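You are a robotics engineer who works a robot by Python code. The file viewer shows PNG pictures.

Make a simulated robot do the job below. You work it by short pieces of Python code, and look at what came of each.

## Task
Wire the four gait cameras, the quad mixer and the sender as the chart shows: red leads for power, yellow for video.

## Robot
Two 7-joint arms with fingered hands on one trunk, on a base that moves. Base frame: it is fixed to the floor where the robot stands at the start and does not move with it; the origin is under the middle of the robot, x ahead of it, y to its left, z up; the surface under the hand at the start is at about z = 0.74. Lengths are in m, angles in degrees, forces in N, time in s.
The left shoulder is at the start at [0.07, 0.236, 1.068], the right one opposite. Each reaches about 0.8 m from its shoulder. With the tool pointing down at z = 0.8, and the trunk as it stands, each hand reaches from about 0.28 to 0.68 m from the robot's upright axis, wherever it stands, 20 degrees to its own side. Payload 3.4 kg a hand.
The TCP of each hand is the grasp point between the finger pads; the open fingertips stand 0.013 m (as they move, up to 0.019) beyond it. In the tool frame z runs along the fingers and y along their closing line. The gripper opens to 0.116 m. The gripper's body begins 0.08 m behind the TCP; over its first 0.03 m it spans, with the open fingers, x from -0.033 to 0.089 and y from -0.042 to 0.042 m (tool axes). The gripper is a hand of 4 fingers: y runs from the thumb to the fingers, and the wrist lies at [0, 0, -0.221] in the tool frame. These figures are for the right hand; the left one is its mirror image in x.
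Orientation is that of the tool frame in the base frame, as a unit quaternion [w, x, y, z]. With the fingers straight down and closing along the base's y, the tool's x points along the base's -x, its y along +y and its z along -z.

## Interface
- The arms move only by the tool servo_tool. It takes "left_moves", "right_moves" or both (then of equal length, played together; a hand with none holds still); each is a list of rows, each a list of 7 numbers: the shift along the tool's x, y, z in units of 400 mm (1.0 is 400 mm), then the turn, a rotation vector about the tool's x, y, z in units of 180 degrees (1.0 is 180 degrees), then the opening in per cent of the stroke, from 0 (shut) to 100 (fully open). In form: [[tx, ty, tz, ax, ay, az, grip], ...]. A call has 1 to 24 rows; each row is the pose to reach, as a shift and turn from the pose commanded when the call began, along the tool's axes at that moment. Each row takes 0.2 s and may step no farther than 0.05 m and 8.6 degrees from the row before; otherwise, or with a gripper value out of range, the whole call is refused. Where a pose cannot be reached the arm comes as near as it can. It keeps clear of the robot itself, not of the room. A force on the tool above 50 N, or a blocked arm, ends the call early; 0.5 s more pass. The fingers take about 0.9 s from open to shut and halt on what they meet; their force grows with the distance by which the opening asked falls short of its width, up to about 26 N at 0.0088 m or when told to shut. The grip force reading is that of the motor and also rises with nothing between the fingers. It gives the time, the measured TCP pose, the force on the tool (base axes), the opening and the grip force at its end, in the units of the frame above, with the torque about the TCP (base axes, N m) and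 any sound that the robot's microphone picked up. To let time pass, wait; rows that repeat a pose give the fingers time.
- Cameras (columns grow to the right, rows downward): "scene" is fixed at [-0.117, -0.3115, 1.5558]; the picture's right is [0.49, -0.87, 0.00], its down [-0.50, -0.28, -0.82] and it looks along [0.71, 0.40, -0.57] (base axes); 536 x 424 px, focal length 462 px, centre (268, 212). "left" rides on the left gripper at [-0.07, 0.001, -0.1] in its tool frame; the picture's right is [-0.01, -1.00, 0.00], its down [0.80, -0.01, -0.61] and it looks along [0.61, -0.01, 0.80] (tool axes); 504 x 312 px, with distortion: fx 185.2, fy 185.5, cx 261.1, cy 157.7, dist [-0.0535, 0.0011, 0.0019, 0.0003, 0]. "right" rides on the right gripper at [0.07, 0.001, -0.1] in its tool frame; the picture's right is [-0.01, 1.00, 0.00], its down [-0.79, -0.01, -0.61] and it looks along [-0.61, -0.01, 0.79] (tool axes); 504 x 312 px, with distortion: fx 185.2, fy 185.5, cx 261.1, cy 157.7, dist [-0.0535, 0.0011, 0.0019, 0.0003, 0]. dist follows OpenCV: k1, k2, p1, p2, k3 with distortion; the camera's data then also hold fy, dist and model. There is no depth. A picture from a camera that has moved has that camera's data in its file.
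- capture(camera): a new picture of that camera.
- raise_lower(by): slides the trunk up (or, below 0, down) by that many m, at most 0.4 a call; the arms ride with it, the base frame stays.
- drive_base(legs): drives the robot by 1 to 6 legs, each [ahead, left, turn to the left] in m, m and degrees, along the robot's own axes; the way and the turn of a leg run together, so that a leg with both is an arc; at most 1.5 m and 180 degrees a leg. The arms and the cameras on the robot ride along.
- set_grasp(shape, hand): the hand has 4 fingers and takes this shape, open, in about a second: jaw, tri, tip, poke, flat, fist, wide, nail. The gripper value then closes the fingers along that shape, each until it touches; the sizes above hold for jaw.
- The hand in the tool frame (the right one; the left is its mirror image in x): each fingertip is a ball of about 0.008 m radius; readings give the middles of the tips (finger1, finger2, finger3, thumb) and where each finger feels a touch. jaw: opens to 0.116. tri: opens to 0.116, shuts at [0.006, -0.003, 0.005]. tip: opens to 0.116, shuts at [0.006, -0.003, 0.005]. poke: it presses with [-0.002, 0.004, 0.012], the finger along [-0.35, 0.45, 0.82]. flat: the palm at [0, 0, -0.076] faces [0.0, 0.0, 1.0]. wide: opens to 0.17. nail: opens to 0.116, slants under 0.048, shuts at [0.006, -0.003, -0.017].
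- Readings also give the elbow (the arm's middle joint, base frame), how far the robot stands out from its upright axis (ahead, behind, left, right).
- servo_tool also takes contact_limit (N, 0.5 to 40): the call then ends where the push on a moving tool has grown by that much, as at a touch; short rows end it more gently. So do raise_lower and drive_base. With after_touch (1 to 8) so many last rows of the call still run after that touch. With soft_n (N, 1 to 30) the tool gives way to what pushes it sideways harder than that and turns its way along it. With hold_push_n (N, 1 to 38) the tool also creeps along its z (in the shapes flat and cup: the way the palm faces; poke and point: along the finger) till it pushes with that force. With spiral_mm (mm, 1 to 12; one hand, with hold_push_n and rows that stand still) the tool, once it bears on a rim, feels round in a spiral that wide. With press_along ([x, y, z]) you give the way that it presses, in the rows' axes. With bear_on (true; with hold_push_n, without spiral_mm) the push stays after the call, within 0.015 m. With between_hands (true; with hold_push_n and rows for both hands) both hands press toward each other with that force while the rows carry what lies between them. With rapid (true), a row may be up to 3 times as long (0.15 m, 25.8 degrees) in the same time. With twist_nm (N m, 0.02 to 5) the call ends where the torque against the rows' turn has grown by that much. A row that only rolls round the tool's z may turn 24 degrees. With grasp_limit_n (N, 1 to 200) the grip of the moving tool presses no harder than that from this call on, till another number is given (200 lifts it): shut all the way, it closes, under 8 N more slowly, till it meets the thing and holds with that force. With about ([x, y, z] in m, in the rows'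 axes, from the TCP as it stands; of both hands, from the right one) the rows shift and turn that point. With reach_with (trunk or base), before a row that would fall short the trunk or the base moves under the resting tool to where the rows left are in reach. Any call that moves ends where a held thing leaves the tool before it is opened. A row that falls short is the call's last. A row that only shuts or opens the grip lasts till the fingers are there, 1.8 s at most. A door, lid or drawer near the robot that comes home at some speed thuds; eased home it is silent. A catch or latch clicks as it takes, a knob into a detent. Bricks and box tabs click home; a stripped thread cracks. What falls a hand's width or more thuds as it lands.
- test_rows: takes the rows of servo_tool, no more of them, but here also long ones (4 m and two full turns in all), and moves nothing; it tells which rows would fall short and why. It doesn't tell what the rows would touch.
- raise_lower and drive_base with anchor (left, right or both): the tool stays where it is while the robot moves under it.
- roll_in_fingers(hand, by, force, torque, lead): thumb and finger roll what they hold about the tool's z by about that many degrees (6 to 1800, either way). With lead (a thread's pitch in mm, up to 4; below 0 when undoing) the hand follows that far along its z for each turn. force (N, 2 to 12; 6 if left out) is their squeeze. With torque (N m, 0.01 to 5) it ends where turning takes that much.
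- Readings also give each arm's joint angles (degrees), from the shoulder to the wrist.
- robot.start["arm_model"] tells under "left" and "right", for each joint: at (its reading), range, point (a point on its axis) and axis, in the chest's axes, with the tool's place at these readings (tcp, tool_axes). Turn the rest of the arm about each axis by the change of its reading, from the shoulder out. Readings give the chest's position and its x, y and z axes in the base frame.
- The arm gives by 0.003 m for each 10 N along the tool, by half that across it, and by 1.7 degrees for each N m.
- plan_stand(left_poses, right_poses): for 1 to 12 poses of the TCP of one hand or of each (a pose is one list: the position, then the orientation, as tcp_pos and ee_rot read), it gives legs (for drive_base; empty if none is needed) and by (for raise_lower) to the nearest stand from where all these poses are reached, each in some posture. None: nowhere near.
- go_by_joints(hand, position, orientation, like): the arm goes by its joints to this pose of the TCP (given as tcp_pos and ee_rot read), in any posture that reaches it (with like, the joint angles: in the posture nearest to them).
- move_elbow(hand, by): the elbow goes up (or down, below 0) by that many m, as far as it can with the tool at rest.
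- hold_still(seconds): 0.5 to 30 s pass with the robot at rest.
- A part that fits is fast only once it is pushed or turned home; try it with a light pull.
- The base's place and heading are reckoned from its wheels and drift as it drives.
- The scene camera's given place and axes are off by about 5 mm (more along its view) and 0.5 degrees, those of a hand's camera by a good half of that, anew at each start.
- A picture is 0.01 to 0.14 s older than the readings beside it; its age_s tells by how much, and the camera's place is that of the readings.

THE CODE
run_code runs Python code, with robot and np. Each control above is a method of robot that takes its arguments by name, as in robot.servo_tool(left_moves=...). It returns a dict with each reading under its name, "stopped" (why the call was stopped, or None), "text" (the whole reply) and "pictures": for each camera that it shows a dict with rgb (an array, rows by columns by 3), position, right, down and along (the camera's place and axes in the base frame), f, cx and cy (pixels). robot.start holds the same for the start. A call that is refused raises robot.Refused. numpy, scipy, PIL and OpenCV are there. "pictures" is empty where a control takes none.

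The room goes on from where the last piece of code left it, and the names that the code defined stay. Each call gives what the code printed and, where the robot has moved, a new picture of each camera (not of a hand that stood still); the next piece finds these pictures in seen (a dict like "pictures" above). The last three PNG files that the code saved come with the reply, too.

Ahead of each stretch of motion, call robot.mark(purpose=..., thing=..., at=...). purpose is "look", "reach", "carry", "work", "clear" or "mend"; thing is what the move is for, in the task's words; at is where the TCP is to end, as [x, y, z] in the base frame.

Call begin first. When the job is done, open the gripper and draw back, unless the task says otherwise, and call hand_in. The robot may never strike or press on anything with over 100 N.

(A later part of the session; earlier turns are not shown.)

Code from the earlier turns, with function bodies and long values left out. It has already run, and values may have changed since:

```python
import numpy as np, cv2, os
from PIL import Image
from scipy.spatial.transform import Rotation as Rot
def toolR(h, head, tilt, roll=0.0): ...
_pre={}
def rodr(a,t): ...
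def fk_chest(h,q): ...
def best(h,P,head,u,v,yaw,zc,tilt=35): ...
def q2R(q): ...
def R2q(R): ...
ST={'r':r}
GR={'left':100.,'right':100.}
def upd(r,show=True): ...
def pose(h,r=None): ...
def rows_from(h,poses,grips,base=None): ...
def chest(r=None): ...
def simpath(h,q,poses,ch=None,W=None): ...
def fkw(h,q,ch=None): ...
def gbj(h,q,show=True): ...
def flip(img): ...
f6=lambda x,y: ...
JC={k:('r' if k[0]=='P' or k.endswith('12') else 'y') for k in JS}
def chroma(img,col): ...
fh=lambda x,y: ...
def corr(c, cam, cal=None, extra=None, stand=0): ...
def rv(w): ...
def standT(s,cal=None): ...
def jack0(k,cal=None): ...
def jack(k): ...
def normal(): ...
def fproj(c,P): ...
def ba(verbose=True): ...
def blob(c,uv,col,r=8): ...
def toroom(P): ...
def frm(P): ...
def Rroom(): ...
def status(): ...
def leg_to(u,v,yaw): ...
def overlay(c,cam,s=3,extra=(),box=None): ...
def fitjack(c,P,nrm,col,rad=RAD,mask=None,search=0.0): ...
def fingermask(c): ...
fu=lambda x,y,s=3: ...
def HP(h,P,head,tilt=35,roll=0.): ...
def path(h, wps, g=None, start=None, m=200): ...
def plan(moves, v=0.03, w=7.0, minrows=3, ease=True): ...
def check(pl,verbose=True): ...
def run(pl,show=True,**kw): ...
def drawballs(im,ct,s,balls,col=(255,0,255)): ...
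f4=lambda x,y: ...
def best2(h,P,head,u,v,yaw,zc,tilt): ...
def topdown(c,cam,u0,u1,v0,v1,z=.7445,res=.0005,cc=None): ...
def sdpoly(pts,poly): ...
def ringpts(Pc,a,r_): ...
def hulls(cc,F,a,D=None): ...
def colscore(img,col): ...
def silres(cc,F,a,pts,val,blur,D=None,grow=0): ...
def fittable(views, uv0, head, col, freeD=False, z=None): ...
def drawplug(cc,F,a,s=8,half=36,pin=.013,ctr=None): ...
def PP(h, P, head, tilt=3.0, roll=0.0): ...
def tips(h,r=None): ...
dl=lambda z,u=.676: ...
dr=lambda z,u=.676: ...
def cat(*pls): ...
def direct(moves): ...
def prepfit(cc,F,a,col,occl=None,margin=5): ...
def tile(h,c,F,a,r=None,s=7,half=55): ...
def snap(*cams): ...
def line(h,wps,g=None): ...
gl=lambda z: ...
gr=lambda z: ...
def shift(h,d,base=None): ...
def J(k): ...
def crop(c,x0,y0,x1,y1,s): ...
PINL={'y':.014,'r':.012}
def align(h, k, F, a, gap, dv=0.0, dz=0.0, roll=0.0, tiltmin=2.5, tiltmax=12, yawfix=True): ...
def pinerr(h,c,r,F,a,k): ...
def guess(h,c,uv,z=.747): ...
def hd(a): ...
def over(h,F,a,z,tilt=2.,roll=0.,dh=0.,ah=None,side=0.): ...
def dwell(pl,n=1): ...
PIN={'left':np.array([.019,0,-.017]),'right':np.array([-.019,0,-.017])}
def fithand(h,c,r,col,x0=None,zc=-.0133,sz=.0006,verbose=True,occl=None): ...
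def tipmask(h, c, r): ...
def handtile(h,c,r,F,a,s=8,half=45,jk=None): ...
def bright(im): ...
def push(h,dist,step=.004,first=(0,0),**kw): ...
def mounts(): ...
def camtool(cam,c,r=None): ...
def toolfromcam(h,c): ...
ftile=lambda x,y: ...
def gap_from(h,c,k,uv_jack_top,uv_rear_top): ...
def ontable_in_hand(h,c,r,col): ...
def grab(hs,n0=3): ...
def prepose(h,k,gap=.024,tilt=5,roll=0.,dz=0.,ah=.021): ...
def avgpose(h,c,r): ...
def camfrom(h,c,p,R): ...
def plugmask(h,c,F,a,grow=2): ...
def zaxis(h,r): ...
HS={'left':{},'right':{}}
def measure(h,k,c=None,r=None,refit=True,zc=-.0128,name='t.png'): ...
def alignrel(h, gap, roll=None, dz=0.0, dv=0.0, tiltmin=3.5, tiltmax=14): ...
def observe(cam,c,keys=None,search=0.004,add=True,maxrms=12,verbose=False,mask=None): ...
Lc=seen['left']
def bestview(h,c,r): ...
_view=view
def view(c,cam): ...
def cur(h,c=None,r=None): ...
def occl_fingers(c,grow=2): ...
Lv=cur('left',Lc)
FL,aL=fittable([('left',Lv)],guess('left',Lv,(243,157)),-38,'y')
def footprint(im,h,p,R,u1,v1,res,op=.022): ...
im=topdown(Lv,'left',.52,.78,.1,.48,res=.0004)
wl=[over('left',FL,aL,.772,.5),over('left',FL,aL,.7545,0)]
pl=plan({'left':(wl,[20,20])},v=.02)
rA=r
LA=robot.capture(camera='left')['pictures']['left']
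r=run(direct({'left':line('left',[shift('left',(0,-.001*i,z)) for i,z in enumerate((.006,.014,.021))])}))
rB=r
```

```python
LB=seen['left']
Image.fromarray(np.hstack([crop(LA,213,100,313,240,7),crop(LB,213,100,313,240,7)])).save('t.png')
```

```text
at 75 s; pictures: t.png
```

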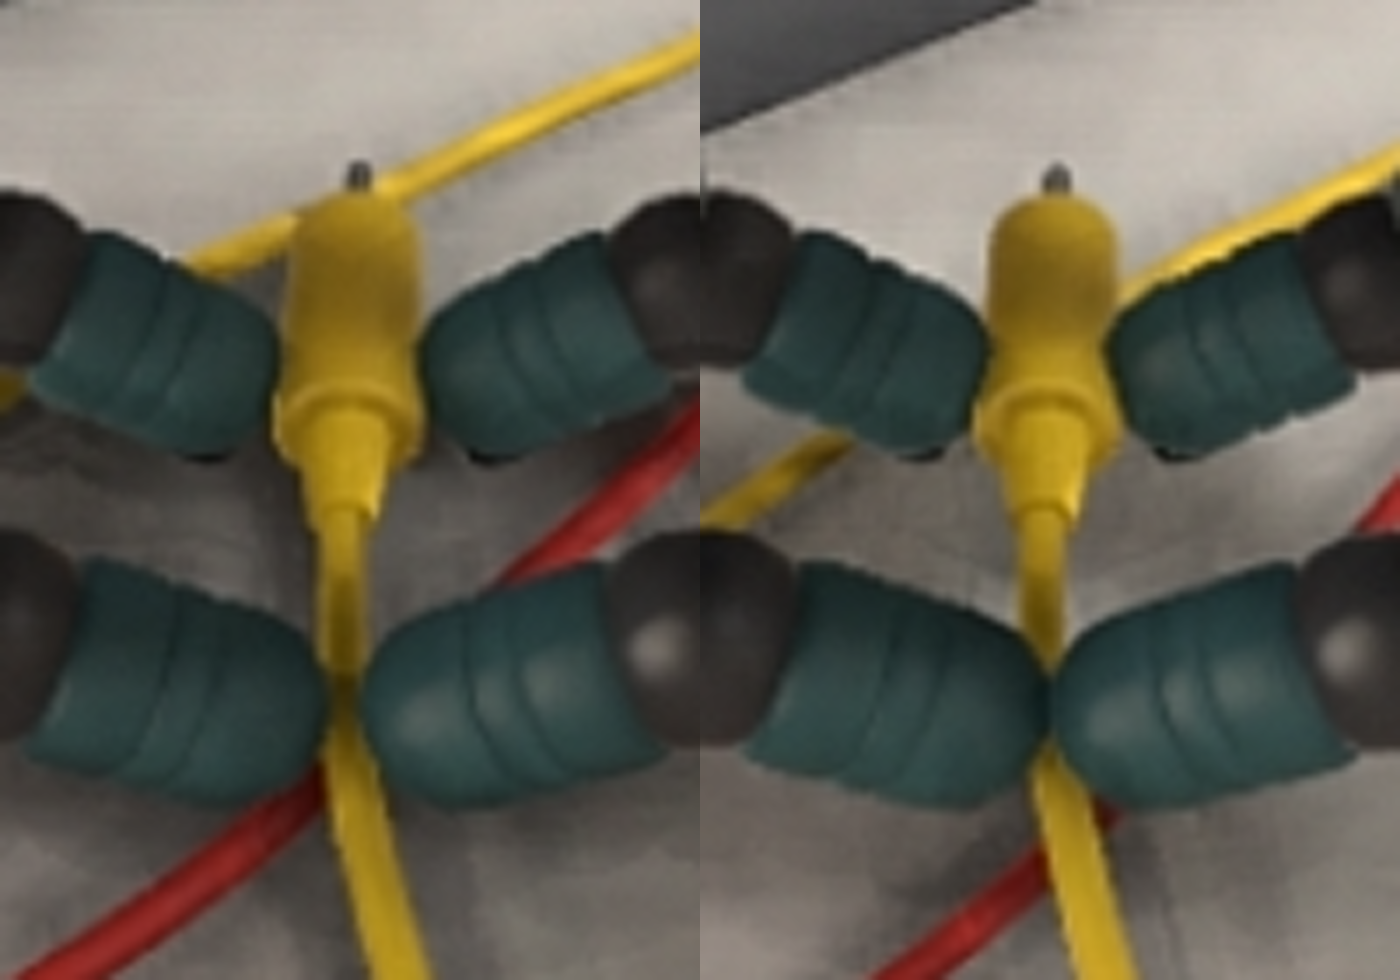

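```python
wl=[PP('left',(.680,.255,.792),-30,1),PP('left',(.69,.18,.805),-14,2.5),PP('left',(.698,.11,.795),-2,4),prepose('left','MO',tilt=4,dz=-.002)]
pl=dwell(plan({'left':line('left',wl)},v=.026))
if check(pl): r=run(pl);print(r['left_fingertips'])
```

```text
sim left 11 rows end q [ 33  -9 -55  73  19 -97 -34] margins [ 91  14  92  36 126   9  98] err 0.0000 elbow v 0.33..0.51 zmin 0.94
t 77.2 stopped: None | base [0.3015, 0.111, -10.4] chest [0.3011, 0.1089, 1.1678] {'left_touch': [None, [0.0193, 0.0062, -0.0154], [0.0186, -0.0074, -0.0167], None], "left joints allow a turn about the tool's z of": [160.0, -10.0]}
  left uvz [0.692  0.0838 0.7563] q [ 33  -9 -56  73  20 -97 -34] elb [0.499 0.331 0.955] F [0.1 0.4 0.8] open 0.0023 gf 5.0
  right uvz [ 0.6511 -0.099   0.7821] q [   3   36  -17  118   36 -106   19] elb [ 0.382 -0.226  0.945] F [-0.2  0.7 -0.4] open 0.0224 gf 0.1
  miss left [ 0.4 -1.5  1.2] mm [ 0.   0.2 -0.2]
[[-0.0191, 0.0094, -0.0169], [0.0192, 0.0132, -0.0184], [0.0193, -0.0122, -0.0183], [-0.0193, -0.0066, -0.0166]]
at 77 s; pictures: scene, left
```

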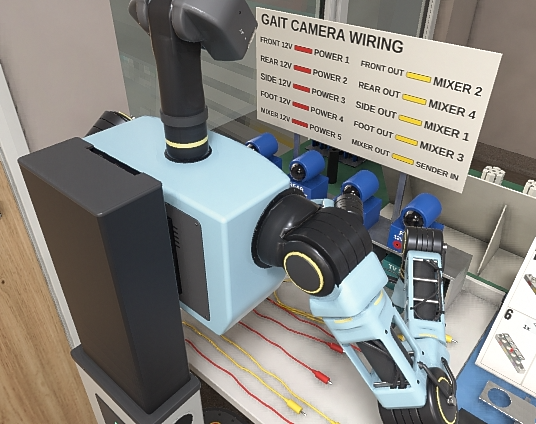

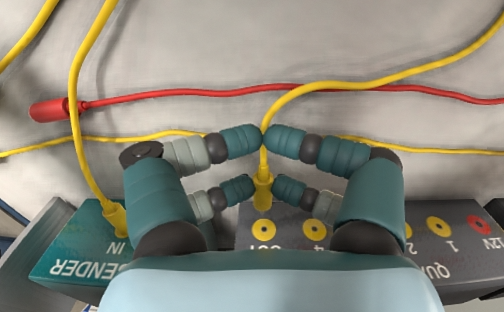

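```python
observe('left',seen['left']);ba(False)
measure('left','MO',seen['left'],zc=-.0145)
```

```text
in hand left ahead 20.8 y -0.1 z -14.4 yaw -0.0 pitch(down) 3.4 grow -0.06 rms 0.074 touch [[0.0193, 0.0062, -0.0154], [0.0186, -0.0074, -0.0167]]
  axis z from touch -0.013399152542372887
  ring d [-0.   1.3] amp 144 rms 7.1 rad 0.0105 n 796 | pin-jack mm [-24.3  -1.5  -0.3] axis yaw -0.2 up 0.4
at 77 s; pictures: t.png
```

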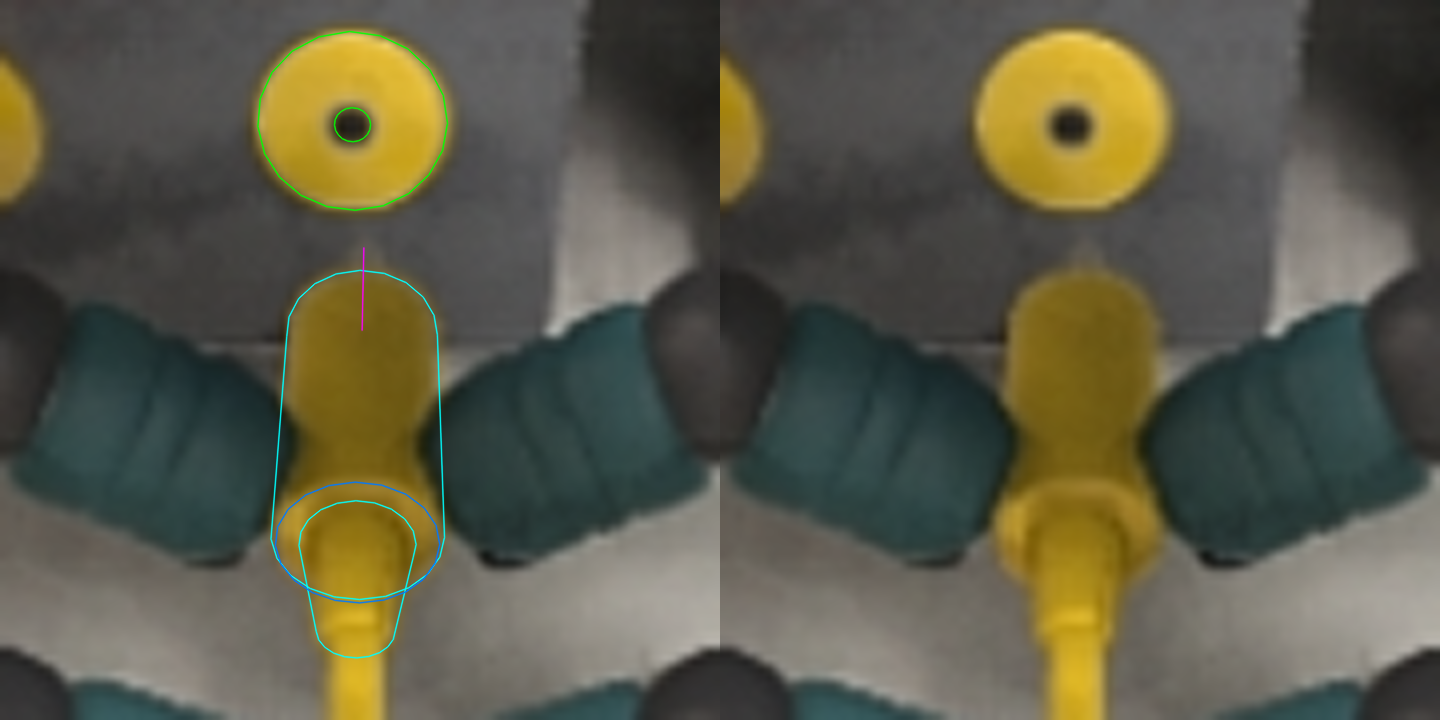

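```python
def near(h,gap=.0035,**kw):
    tg=alignrel(h,gap,**kw);pl=dwell(plan({h:line(h,[tg])},v=.014,w=5,minrows=3));check(pl,False);return run(pl,show=False)
r=near('left');status()
```

```text
t 78.9 stopped: None | base [0.3015, 0.111, -10.4] chest [0.3012, 0.1089, 1.1678] {'left_touch': [None, [0.0186, 0.0077, -0.016], [0.0188, -0.0069, -0.0161], None], "left joints allow a turn about the tool's z of": [150.0, -10.0]}
  left uvz [0.7125 0.0861 0.755 ] q [ 36 -10 -55  68  21 -95 -36] elb [0.508 0.332 0.962] F [ 0.3 -0.   0.6] open 0.0023 gf 5.1
  right uvz [ 0.6511 -0.0991  0.7821] q [   3   36  -17  118   36 -106   19] elb [ 0.382 -0.226  0.945] F [0.1 0.5 0. ] open 0.0224 gf 0.2
at 79 s; pictures: scene, left
```

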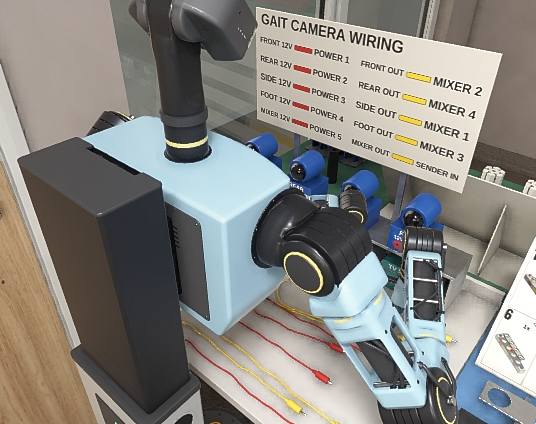

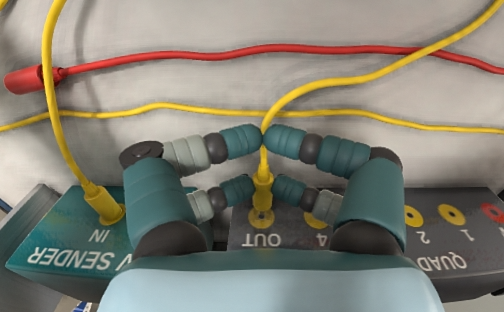

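```python
measure('left','MO',seen['left'],refit=False)
```

```text
ring d [-0.6  0.8] amp 64 rms 7.3 rad 0.0104 n 699 | pin-jack mm [-3.4  0.9 -0.6] axis yaw -0.2 up 0.5
at 79 s; pictures: t.png
```

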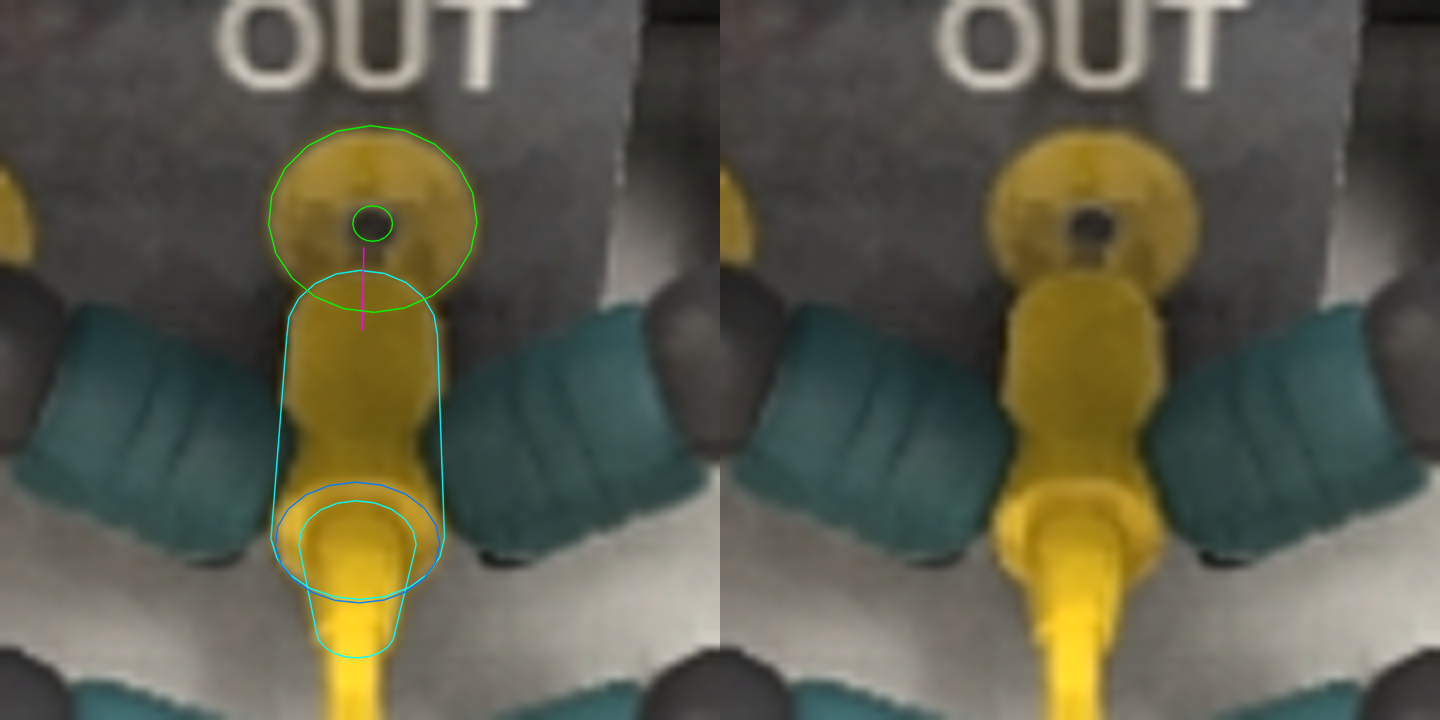

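```python
def Fu(h,r=None): return float(np.array((r or ST['r'])[h+'_contact_force'])@normal())
def depth(h):
    S_=HS[h];return S_['d'][0]+(pose(h)[0]-S_['p0'])@normal()
def enter(h):
    S_=HS[h];d=S_['d'];S_['p0']=pose(h)[0]
    robot.mark(purpose="work",thing="push the plug into "+NAMES[S_['k']],at=[float(x) for x in shift(h,(-d[0]+PINL[JC[S_['k']]],0,0))[0]])
    nr=normal()@Rroom();tot=-d[0]+.0075;c_=np.array([0,-d[1],-d[2]])
    ds=[min(.001,-d[0]*.3)]+list(np.linspace(-d[0]*.8,tot,4))
    r=run(direct({h:line(h,[shift(h,nr*x+c_) for x in ds])}),show=False,contact_limit=7)
    print('  enter: depth %.1f F'%(depth(h)*1000),np.round(np.array(r[h+'_contact_force'])@Rroom(),1),'gf',r[h+'_grasp_force'],(r['stopped'] or '')[:40],r.get('heard'))
    return r
def seat(h,first=.0125,grip=12,tries=4):
    dist=first
    for i in range(tries):
        r=push(h,dist,step=.003,contact_limit=max(3,21+Fu(h)),grasp_limit_n=grip);print('  seat: depth %.1f'%(depth(h)*1000))
        if r.get('heard') or r['stopped'] or depth(h)>PINL[JC[HS[h]['k']]]+.0045:break
        dist=.003
    return r
NAMES={'P1':'POWER 1','P2':'POWER 2','P3':'POWER 3','P4':'POWER 4','P5':'POWER 5','M12':'MIXER 12V','M1':'MIXER 1','M2':'MIXER 2','M3':'MIXER 3','M4':'MIXER 4','MO':'MIXER OUT','SI':'SENDER IN','F12':'FRONT 12V','FO':'FRONT OUT','R12':'REAR 12V','RO':'REAR OUT','S12':'SIDE 12V','SO':'SIDE OUT','T12':'FOOT 12V','TO':'FOOT OUT'}
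r=enter('left')
if depth('left')>.0045 and not r['stopped']: r=seat('left')
```

```text
enter: depth 4.5 F [-4.   0.5 -0.8] gf 4.8  None
at 80 s; pictures: scene, left
```

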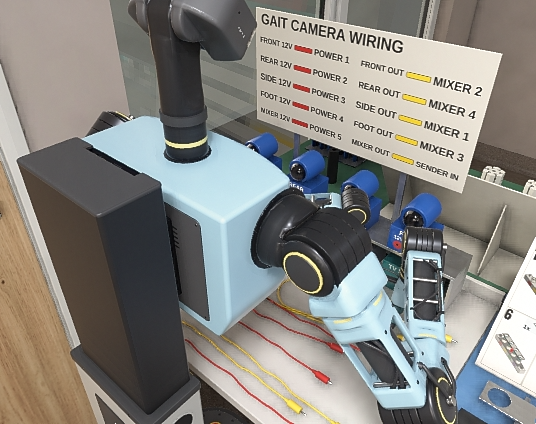

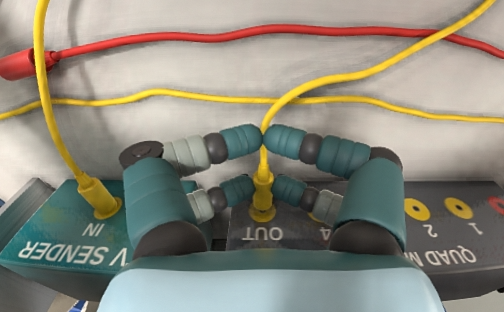

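```python
d0=HS['left']['d'].copy();d=measure('left','MO',seen['left'],refit=False);HS['left']['d']=d0
if d[0]>.003 and abs(d[1])<.0015 and abs(d[2])<.002: r=seat('left',first=.015)
```

```text
ring d [0.8 1.5] amp 68 rms 7.8 rad 0.0095 n 603 | pin-jack mm [ 5.1  0.  -1.1] axis yaw -0.1 up 0.4
  went [12.4 -1.   1.2] F [-17.3  -0.4   1.2] M [-0.07, -0.31, 0.04] gf 12.1 |  {'left_touch': [None, [0.0181, 0.0071, -0.0171], [0.0194, -0.0074, -0.0163], None], 'heard': 'snap'}
  seat: depth 16.8
at 82 s; pictures: scene, left, t.png
```

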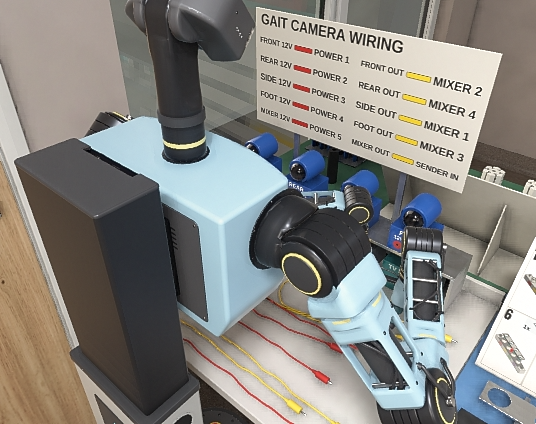

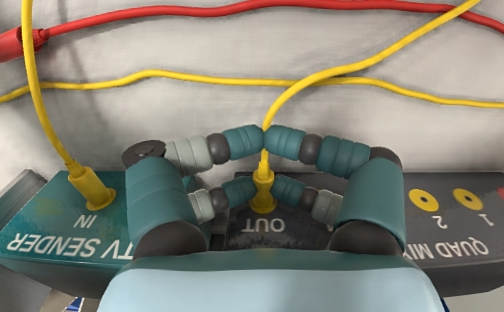

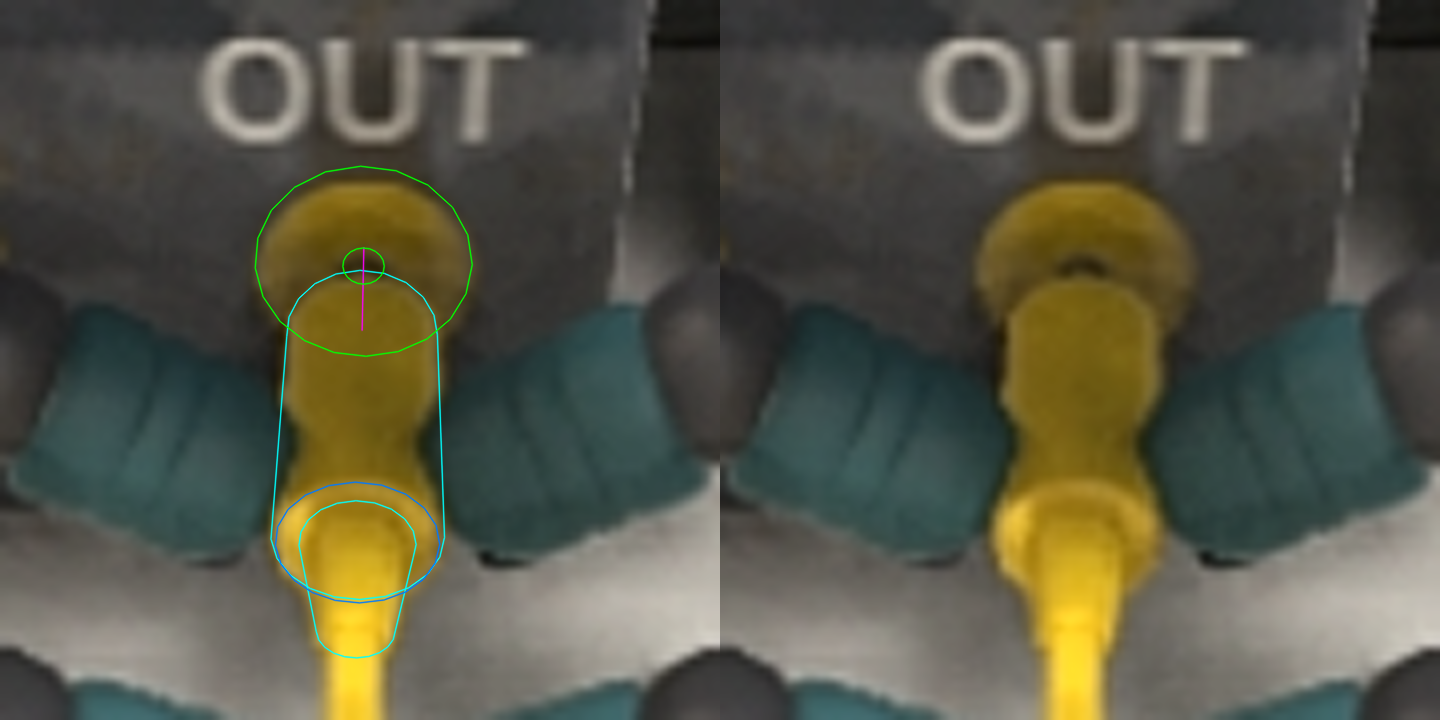

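```python
def pulltest(h):
    robot.mark(purpose="work",thing="light pull on the plug in "+NAMES[HS[h]['k']],at=[float(x) for x in shift(h,(-.002,0,0))[0]])
    F0=Fu(h);nr=normal()@Rroom();d=(3-F0)*.00033;tot=0;heard=None
    for i in range(3):
        n_=2 if d<.004 else 3
        r=run(direct({h:line(h,[shift(h,-nr*d*(j+1)/n_) for j in range(n_)])}),show=False);tot+=d;heard=heard or r.get('heard');F1=Fu(h)
        print('  pull %.1f mm -> %.1f N'%(tot*1000,F1),r.get('heard'))
        if F1>1.8 or heard:break
        d=np.clip((3.2-F1)*tot/max(F1-F0,1),.0008,.005)
    return F1>1.8 and not heard
def release(h,op=18,side=0.):
    # open, then leave along the hand's own axis
    F=max(Fu(h),0);p,R=pose(h);p=p+normal()*F*.0004;u_=-R[:,2];nr=normal()
    ps=[(p+u_*.0005,R),(p+u_*.001,R),(p+u_*.008-nr*.001,R),(p+u_*.022-nr*.006,R)]
    return ps,[op,op,op,op+1]
def then(h,first,wps,grips,**kw):
    # rows of `first`, followed by a smooth path from its end
    ps,g=first;sv=ST['r'];fake=dict(sv);fake[h+'_tcp_pos']=list(ps[-1][0]);fake[h+'_ee_rot']=R2q(ps[-1][1]);ST['r']=fake;g0=GR[h];GR[h]=g[-1]
    try:pl=plan({h:(wps,grips)},**kw)
    finally:ST['r']=sv;GR[h]=g0
    return {h:(list(ps)+pl[h][0],np.r_[g,pl[h][1]])}
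if pulltest('left'):
    wl=[PP('left',(.70,.12,.83),5,3),PP('left',(.675,.28,.83),40,1),PP('left',(.655,.41,.80),75,0)]
    pl=then('left',release('left'),wl,[22,25,25],v=.04)
    if check(pl):
        robot.mark(purpose="clear",thing="plug in MIXER OUT",at=[float(x) for x in wl[-1][0]]);run(pl)
```

```text
pull 6.7 mm -> -3.8 N None
  pull 10.1 mm -> 4.9 N None
  sim left 17 rows end q [   3   24  -15  117   26 -111    9] margins [ 69  11  94  27 138   0 133] err 0.0173 elbow v 0.32..0.50 zmin 0.92
at 84 s; pictures: scene
```

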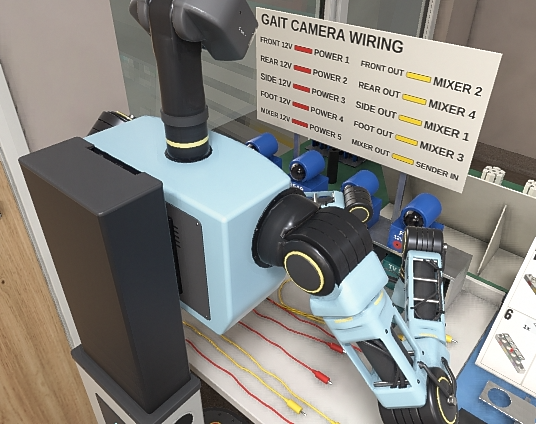

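```python
def ik(h,p,R,q0,qpref=None,it=60,elb=None):
    q=np.array(q0,float);rg=_pre[h][5];lo,hi=rg[:,0]+4,rg[:,1]-4
    for k in range(it):
        pp,RR,pts,ax=fk_chest(h,q)
        e=np.r_[p-pp,0.3*Rot.from_matrix(R@RR.T).as_rotvec()]
        Jm=np.r_[np.cross(ax,pp-pts).T,0.3*ax.T];free=np.ones(7,bool)
        for _ in range(3):
            Jf=Jm*free;dq=Jf.T@np.linalg.solve(Jf@Jf.T+1e-4*np.eye(6),e)
            if qpref is not None and k<it-8: dq+=0.3*free*((np.eye(7)-np.linalg.pinv(Jf)@Jf)@(np.radians(qpref-q)*free))
            bad=free&(((q>=hi)&(dq>0))|((q<=lo)&(dq<0)))
            if not bad.any():break
            free&=~bad
        s=np.abs(dq).max()
        if s>0.3:dq*=0.3/s
        q=np.clip(q+np.degrees(dq),np.minimum(lo,q),np.maximum(hi,q))
    pp,RR,pts,ax=fk_chest(h,q)
    return q,np.linalg.norm(p-pp)+0.3*np.linalg.norm(Rot.from_matrix(R@RR.T).as_rotvec()),pts
wl=[PP('left',(.715,.125,.812),3,5),PP('left',(.69,.28,.81),35,4,-4),PP('left',(.655,.42,.795),78,0)]
pl=then('left',release('left'),wl,[22,25,25],v=.04)
if check(pl):
    robot.mark(purpose="clear",thing="plug in MIXER OUT",at=[float(x) for x in wl[-1][0]]);run(pl)
```

```text
sim left 18 rows end q [   2   23  -12  116   24 -111    9] margins [ 68  11  94  27 140   4 133] err 0.0000 elbow v 0.32..0.50 zmin 0.91
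t 87.8 stopped: None | base [0.3015, 0.111, -10.4] chest [0.301, 0.1101, 1.1684] {"left joints allow a turn about the tool's z of": [210.0, -190.0]}
  left uvz [0.6473 0.4009 0.7764] q [   0   20  -10  117   21 -112    7] elb [0.367 0.486 0.908] F [-0.3  0.2  1.1] open 0.0283 gf 0.0
  right uvz [ 0.6513 -0.1003  0.7814] q [   3   36  -17  117   36 -106   18] elb [ 0.382 -0.229  0.946] F [ 0.6  0.1 -0.4] open 0.0224 gf 0.1
  miss left [-3.8 -0.5 -1.6] mm [-0.2  0.3  0.2]
at 88 s; pictures: scene, left
```

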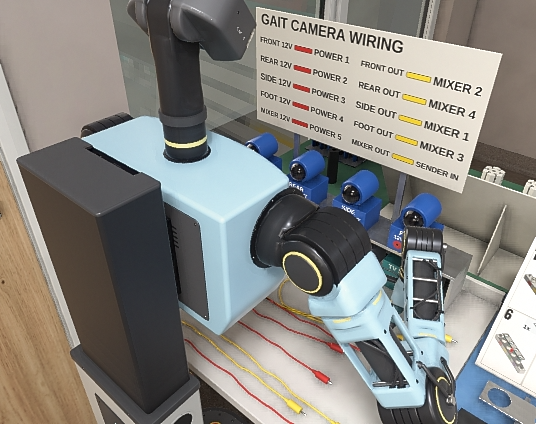

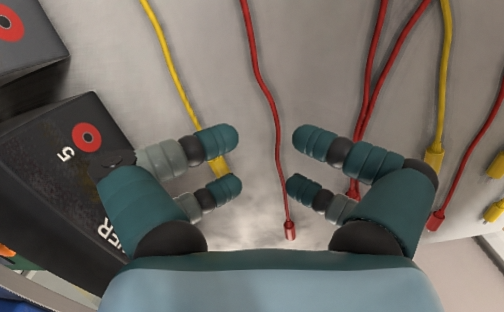

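```python
def survey(h,mid,head,col,span=(.13,.19),name='t.png',dh=0.,ah=None,side=0.,op=.021,c=None):
    cv=cur(h,c);F,a=fittable([(h,cv)],mid,head,col);HS[h]['tF'],HS[h]['ta'],HS[h]['cv']=F,a,cv
    P=toroom(F-a*.04);u1,v1=P[0]+span[0],P[1]+span[1];res=.0004
    im=topdown(cv,h,P[0]-span[0],u1,P[1]-span[1],v1,res=res);footprint(im,h,*over(h,F,a,.749,0,dh=dh,ah=ah,side=side),u1,v1,res,op)
    t_=cv2.resize(drawplug(cv,F,a,pin=PINL[col]),(im.shape[0],im.shape[0]));Image.fromarray(np.hstack([im,t_])).save(name);return F,a
FR,aR=survey('right',(.6545,-.122),-76,'y',dh=-5)
```

```text
plug mid (0.6536, -0.1157) head -66.6 grow -0.18 rms 0.078 []
at 88 s; pictures: t.png
```

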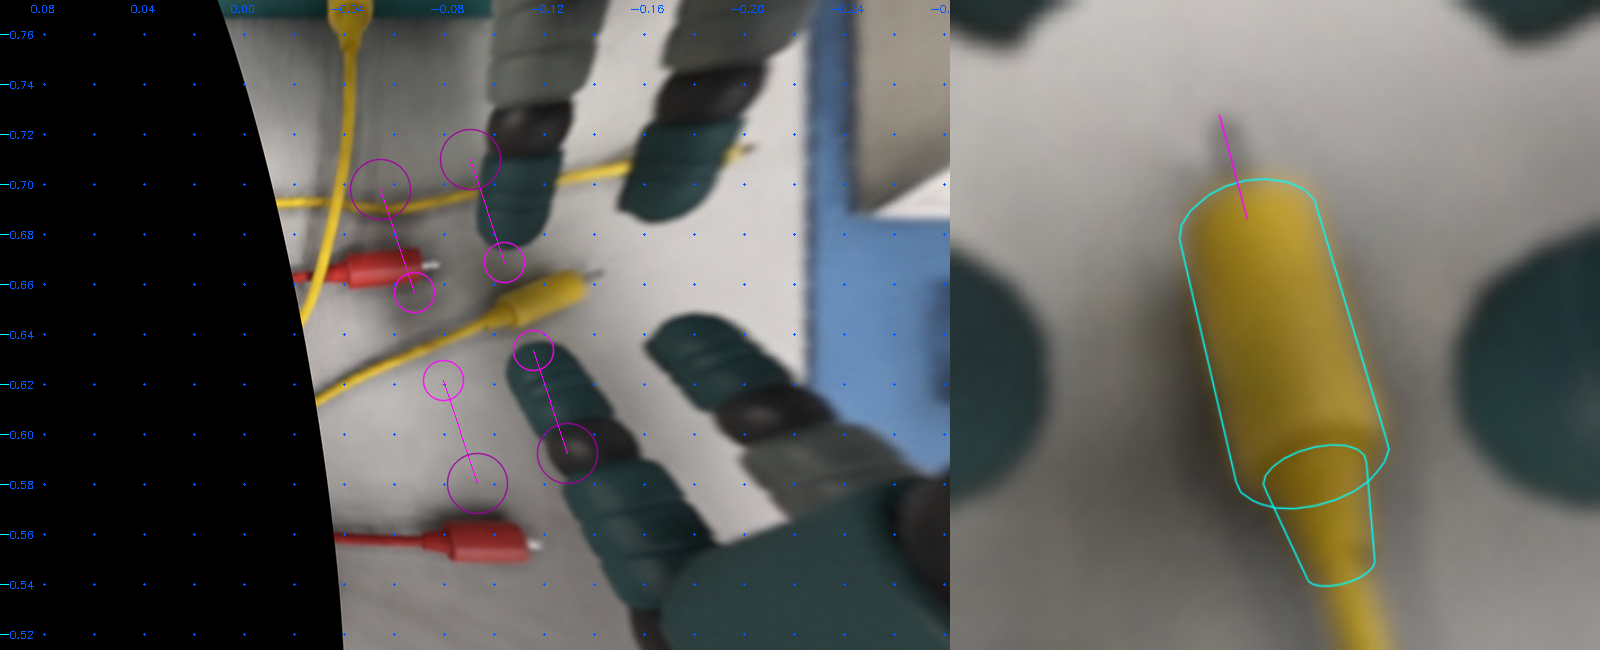

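```python
FL,aL=survey('left',(.697,.440),92,'y')
```

```text
plug mid (0.6940, 0.4366) head 93.7 grow -0.01 rms 0.103 []
at 88 s; pictures: t.png
```

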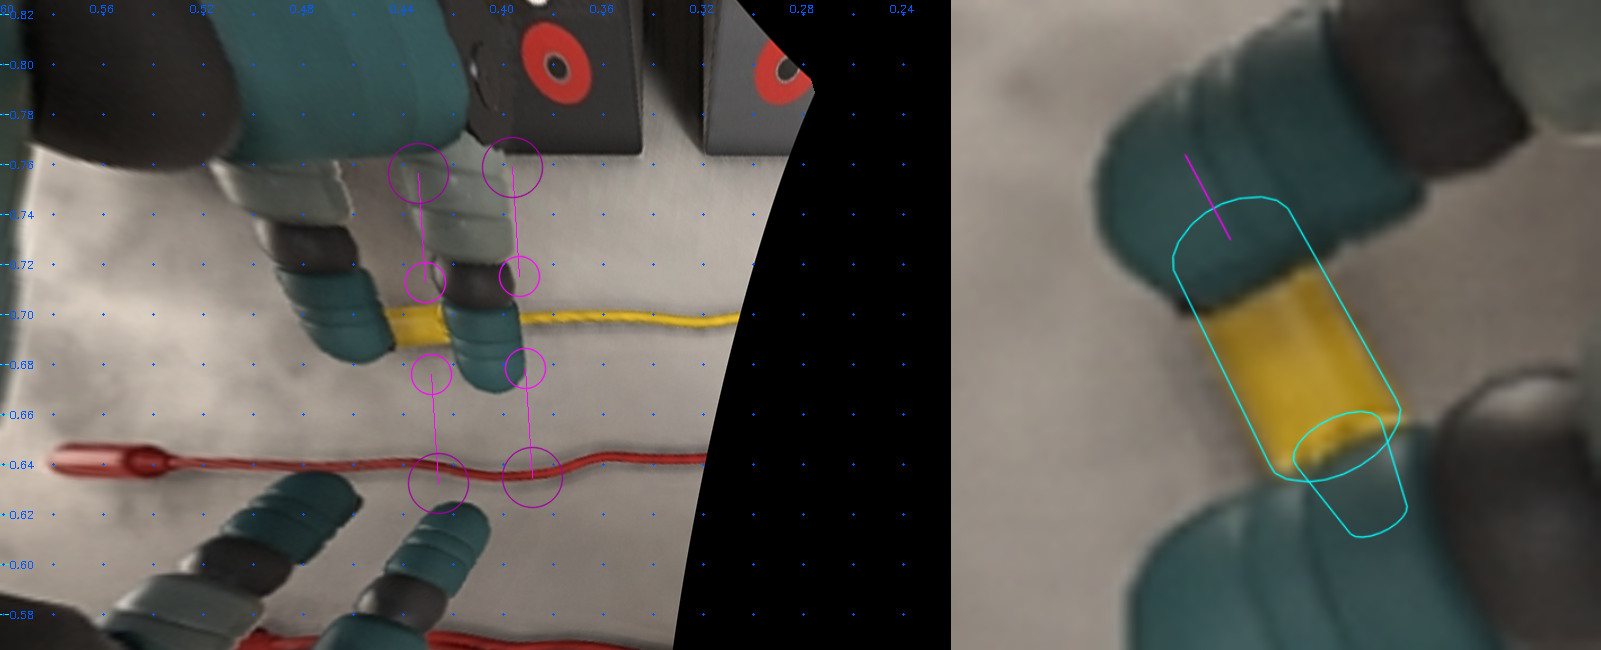

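```python
def PO(h,P,head,tilt=0.,roll=0.):
    R=Rroom()@toolR(h,head,tilt,roll);return frm(P)-R@np.array([PIN[h][0],0,.005]),R
def dragrows(h,utip0,utip1,v,ufin,vfin,head):
    sg=1 if h=='left' else -1;d=lambda z,ut:PO(h,(ut-.066,v,z),head,0,3.5*sg)
    seq=[(.772,utip0),(.760,utip0),(.7543,utip0),(.7543,utip0-.001)]+[(.7543,u) for u in np.linspace(utip0,utip1,5)[1:]]+[(.7543,utip1),(.759,utip1+.001),(.771,utip1+.003)]
    ps=[d(*s) for s in seq];g=[100]*len(ps);u0=utip1+.003-.066
    for f,gg in zip((.1,.3,.55,.8,.95,1),(84,64,44,27,20,20)):
        ps.append(PO(h,(u0+(ufin-u0)*f,v+(vfin-v)*f,.776-.019*f),head,0,3.5*sg*(1-f)));g.append(gg)
    return d(.781,utip0),ps,g
w0,ps,g=dragrows('left',.714,.688,.437,.676,.431,90)
pl=cat(plan({'left':([w0],[100])},minrows=5),direct({'left':(ps,g)}))
if check(pl):
    robot.mark(purpose="work",thing="second yellow lead: draw its left plug clear of the rack so the fingers fit",at=[float(x) for x in ps[-1][0]]);run(pl)
```

```text
sim left 22 rows end q [   7   28  -17  108   30 -105   23] margins [ 64  43 130  26 131   3 146] err 0.0000 elbow v 0.49..0.53 zmin 0.91
t 93.6 stopped: None | base [0.3015, 0.111, -10.4] chest [0.3012, 0.1102, 1.1683] {"left joints allow a turn about the tool's z of": [220.0, -160.0]}
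  left uvz [0.6771 0.4135 0.7619] q [   8   31  -19  109   33 -104   26] elb [0.396 0.532 0.935] F [-0.4  0.5 -0.2] open 0.0227 gf 0.2
  right uvz [ 0.6513 -0.1001  0.7814] q [   3   36  -17  118   36 -106   18] elb [ 0.382 -0.229  0.946] F [-0.8 -0.  -0.4] open 0.0224 gf 0.1
  miss left [ 1.1  1.5 -0.1] mm [0.  0.  0.1]
at 94 s; pictures: scene, left
```

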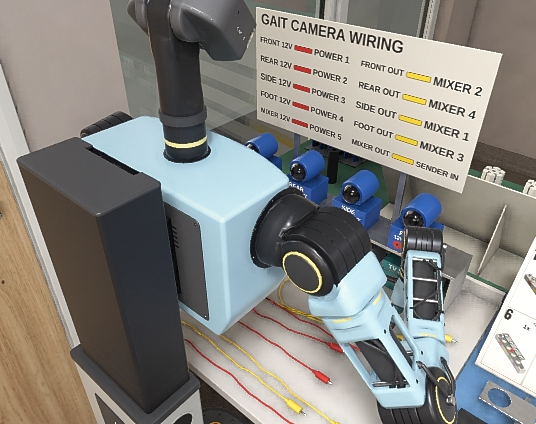

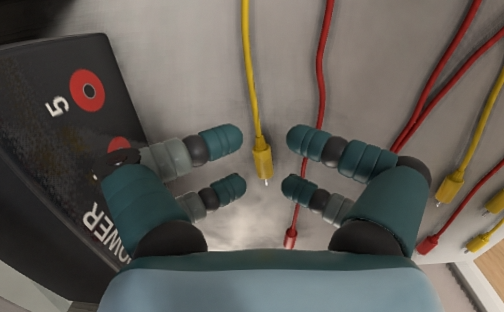

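```python
FL,aL=survey('left',(.677,.437),95,'y',c=seen['left'])
```

```text
plug mid (0.6765, 0.4349) head 97.8 grow -0.04 rms 0.097 []
at 94 s; pictures: t.png
```

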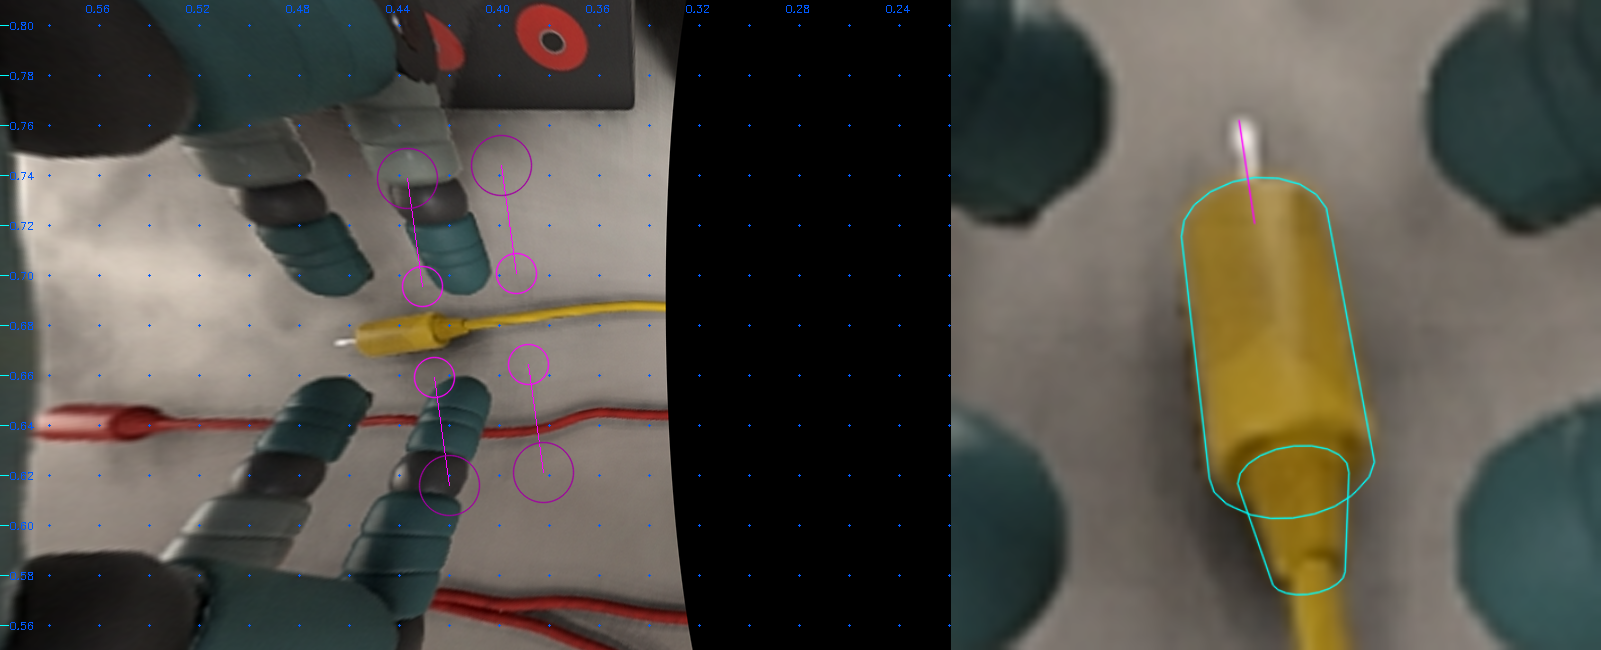

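```python
def grab(hs,n0=3,pushn=3.5):
    a={h+'_moves':[[0,0,0,0,0,0,GR[h]]]*n0+[[0,0,0,0,0,0,0]]*2 for h in hs}
    r=upd(robot.servo_tool(**a,hold_push_n=pushn,grasp_limit_n=5),False);ok=True
    for h in hs:
        GR[h]=0.;tz=tips(h)[:,2];za=zaxis(h,r);print(' ',h,'tips z',tz,'y',np.array(r[h+'_fingertips'])[:,1],'F',r[h+'_contact_force'],'gf',r[h+'_grasp_force'],'open',r[h+'_opening'],'zaxis',za,r.get(h+'_touch'),r['stopped'],r['time'])
        ok&=(za is not None) and tz[1:3].mean()<.7522 and r[h+'_grasp_force']>3.5
    return ok
def down(specs,thing):
    # specs {h:dict(dh,ah,side,tilt,op)}
    mv={}
    for h,s in specs.items():
        F,a=HS[h]['tF'],HS[h]['ta'];kw={k:v for k,v in s.items() if k in('dh','ah','side')};z0=tips(h)[1:3,2].mean();op=s.get('op',19)
        mv[h]=([over(h,F,a,min(.771,max(z0-.006,.764)),s.get('tilt',0),**kw),over(h,F,a,.7525,s.get('tilt',0),**kw)],[op,op])
    pl=plan(mv,v=.018);ok=check(pl,False);assert ok
    robot.mark(purpose="reach",thing=thing,at=[float(x) for x in pl[h][0][-1][0]]);return run(pl,show=False)
def carry(h,mids,k,thing,v=.028,other=None,**kw):
    wl=[shift(h,(0,0,.014))]+mids+[prepose(h,k,**{'tilt':4,'dz':-.002,**kw})];mv={h:line(h,wl)}
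    if other:mv.update(other)
    pl=dwell(plan(mv,v=v));ok=check(pl);assert ok
    robot.mark(purpose="carry",thing=thing+" to "+NAMES[k],at=[float(x) for x in wl[-1][0]]);HS[h]['roll']=kw.get('roll',0.);return run(pl)
down({'left':dict(dh=-3)},"second yellow lead, left plug")
if grab(['left']):
    carry('left',[PP('left',(.68,.39,.79),72,1),PP('left',(.688,.29,.805),32,3),PP('left',(.696,.20,.795),5,4)],'M3',"second yellow lead's left plug")
```

```text
left tips z [0.7501 0.7518 0.7508 0.7502] y [ 0.0065  0.0116 -0.0129 -0.0072] F [-0.9, 0.3, 3.2] gf 4.7 open 0.0009 zaxis -0.013680582524271848 [None, [0.0176, 0.0064, -0.0162], [0.019, -0.0078, -0.0164], None] None 98.0
  sim left 19 rows end q [ 35  10 -60  89  32 -97 -31] margins [ 74  33  87  33 131   8 141] err 0.0000 elbow v 0.42..0.52 zmin 0.93
t 102.4 stopped: None | base [0.3015, 0.111, -10.4] chest [0.3001, 0.1085, 1.1683] {'left_touch': [None, [0.0182, 0.0058, -0.0158], [0.0195, -0.0067, -0.0159], None], "left joints allow a turn about the tool's z of": [160.0, -120.0]}
  left uvz [0.6901 0.1716 0.7532] q [ 35  11 -60  90  32 -97 -31] elb [0.506 0.426 0.95 ] F [-0.8 -0.  -0.2] open 0.001 gf 5.4
  right uvz [ 0.6512 -0.1007  0.7812] q [   3   36  -16  118   36 -106   18] elb [ 0.381 -0.232  0.947] F [ 0.2 -0.6 -0.6] open 0.0224 gf 0.1
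  miss left [-1.5  0.4 -1.9] mm [ 0.1 -0.  -0. ]
at 102 s; pictures: scene, left
```

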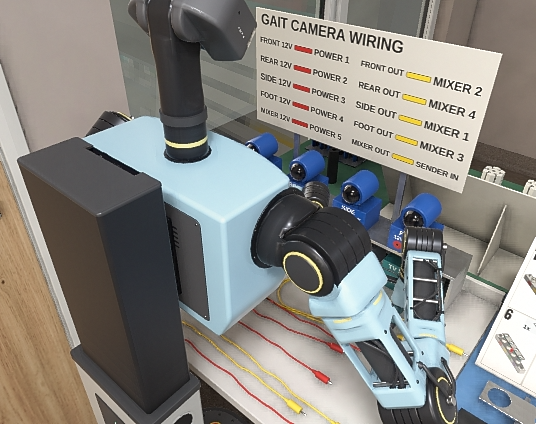

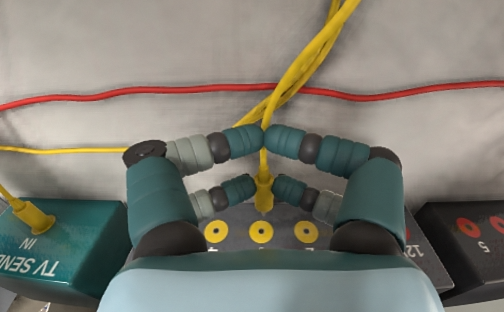

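```python
def look(h,k,**kw):
    c=seen[h];observe(h,c);ba(False);return measure(h,k,c,**{'zc':-.0143,**kw})
look('left','M3')
```

```text
in hand left ahead 22.6 y -0.7 z -14.3 yaw -1.7 pitch(down) 4.1 grow -0.00 rms 0.072 touch [[0.0182, 0.0058, -0.0158], [0.0195, -0.0067, -0.0159]]
  axis z from touch -0.013402083333333339
  ring d [-0.3 -0.4] amp 154 rms 8.9 rad 0.0105 n 818 | pin-jack mm [-23.7   2.5  -2.3] axis yaw 1.6 up -0.1
at 102 s; pictures: t.png
```

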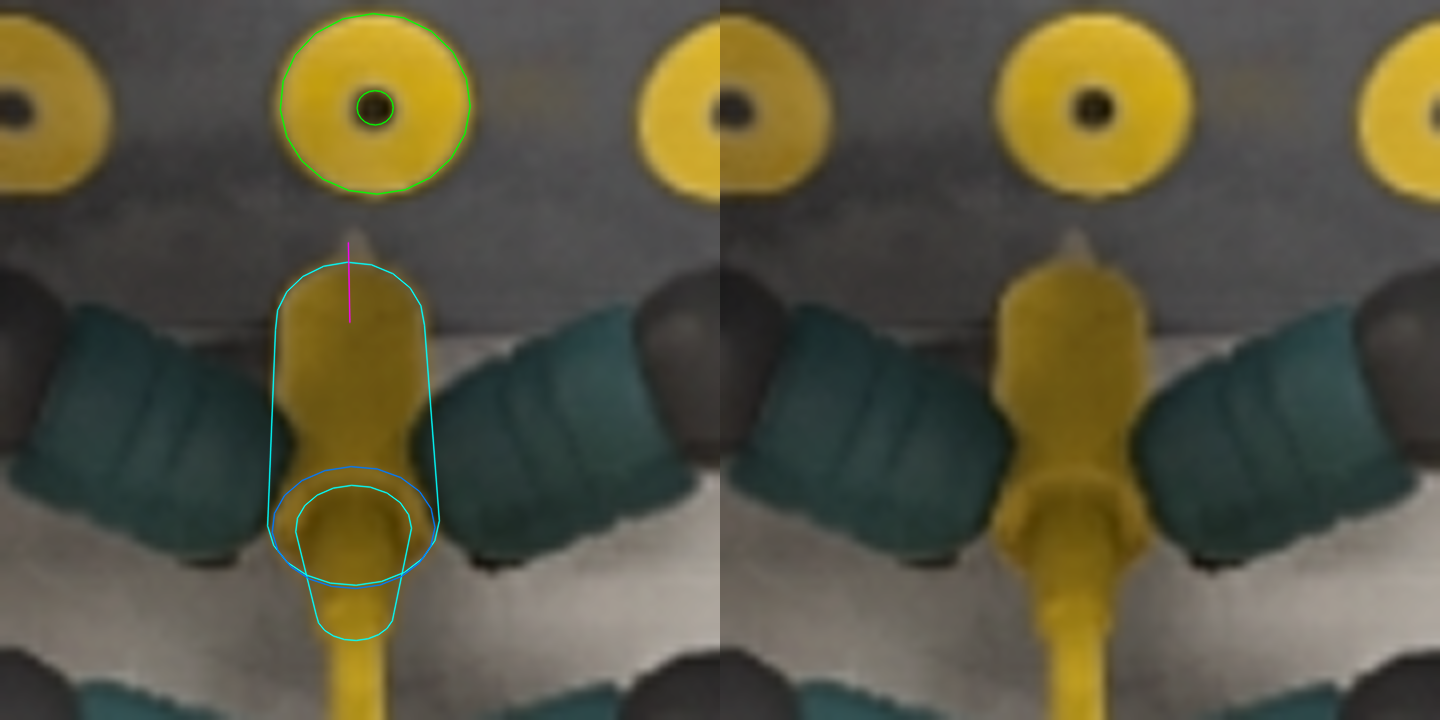

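```python
def insert(h,bias=(0,0),seatdist=None,**kw):
    k=HS[h]['k'];near(h,dv=bias[0],dz=bias[1],**kw)
    if ST['r']['stopped']:print('stopped',ST['r']['stopped']);return False
    d=measure(h,k,refit=False,name='a.png');d[1]-=bias[0];d[2]-=bias[1];HS[h]['d']=d
    if abs(d[1])>.0025 or abs(d[2])>.0025 or np.linalg.norm(ST['r'][h+'_contact_force'])>3:print('off: look first');return False
    return finish(h,seatdist)
def finish(h,seatdist=None):
    k=HS[h]['k'];r=enter(h);dp=depth(h)
    if dp<.003 or Fu(h)<-6.3 or r['stopped']:print('did not enter');return False
    r=seat(h,first=seatdist or (PINL[JC[k]]-dp+.0048))
    HS[h]['cs']=robot.capture(camera=h)['pictures'][h]
    if not r.get('heard'):print('no snap');return False
    return pulltest(h)
def pulltest(h):
    robot.mark(purpose="work",thing="light pull on the plug in "+NAMES[HS[h]['k']],at=[float(x) for x in shift(h,(-.002,0,0))[0]])
    F0=Fu(h);nr=normal()@Rroom();d=(3-F0)*.00042;tot=0;heard=None
    for i in range(3):
        n_=2 if d<.004 else 3
        r=run(direct({h:line(h,[shift(h,-nr*d*(j+1)/n_) for j in range(n_)])}),show=False);tot+=d;heard=heard or r.get('heard');F1=Fu(h)
        print('  pull %.1f mm -> %.1f N'%(tot*1000,F1),r.get('heard'))
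        if F1>1.7 or heard:break
        d=np.clip((3.-F1)*min(tot/max(F1-F0,1),.00042),.0008,.005)
    return F1>1.7 and not heard
ok=insert('left',bias=(.0005,0));print(ok)
```

```text
ring d [-0.9  0.1] amp 68 rms 7.3 rad 0.0104 n 641 | pin-jack mm [-3.5  0.6  0.2] axis yaw 0.0 up -0.1
  enter: depth 8.2 F [-3.  -0.1  0.6] gf 4.8  None
  went [6.1 1.7 0.6] F [-8.9 -0.1  1.1] M [-0.04, -0.16, -0.07] gf 11.5 |  {'left_touch': [None, [0.0184, 0.0057, -0.0159], [0.0197, -0.0072, -0.0162], None], 'heard': 'snap'}
  seat: depth 14.3
  pull 5.0 mm -> 1.8 N None
True
at 108 s; pictures: scene, left, a.png
```

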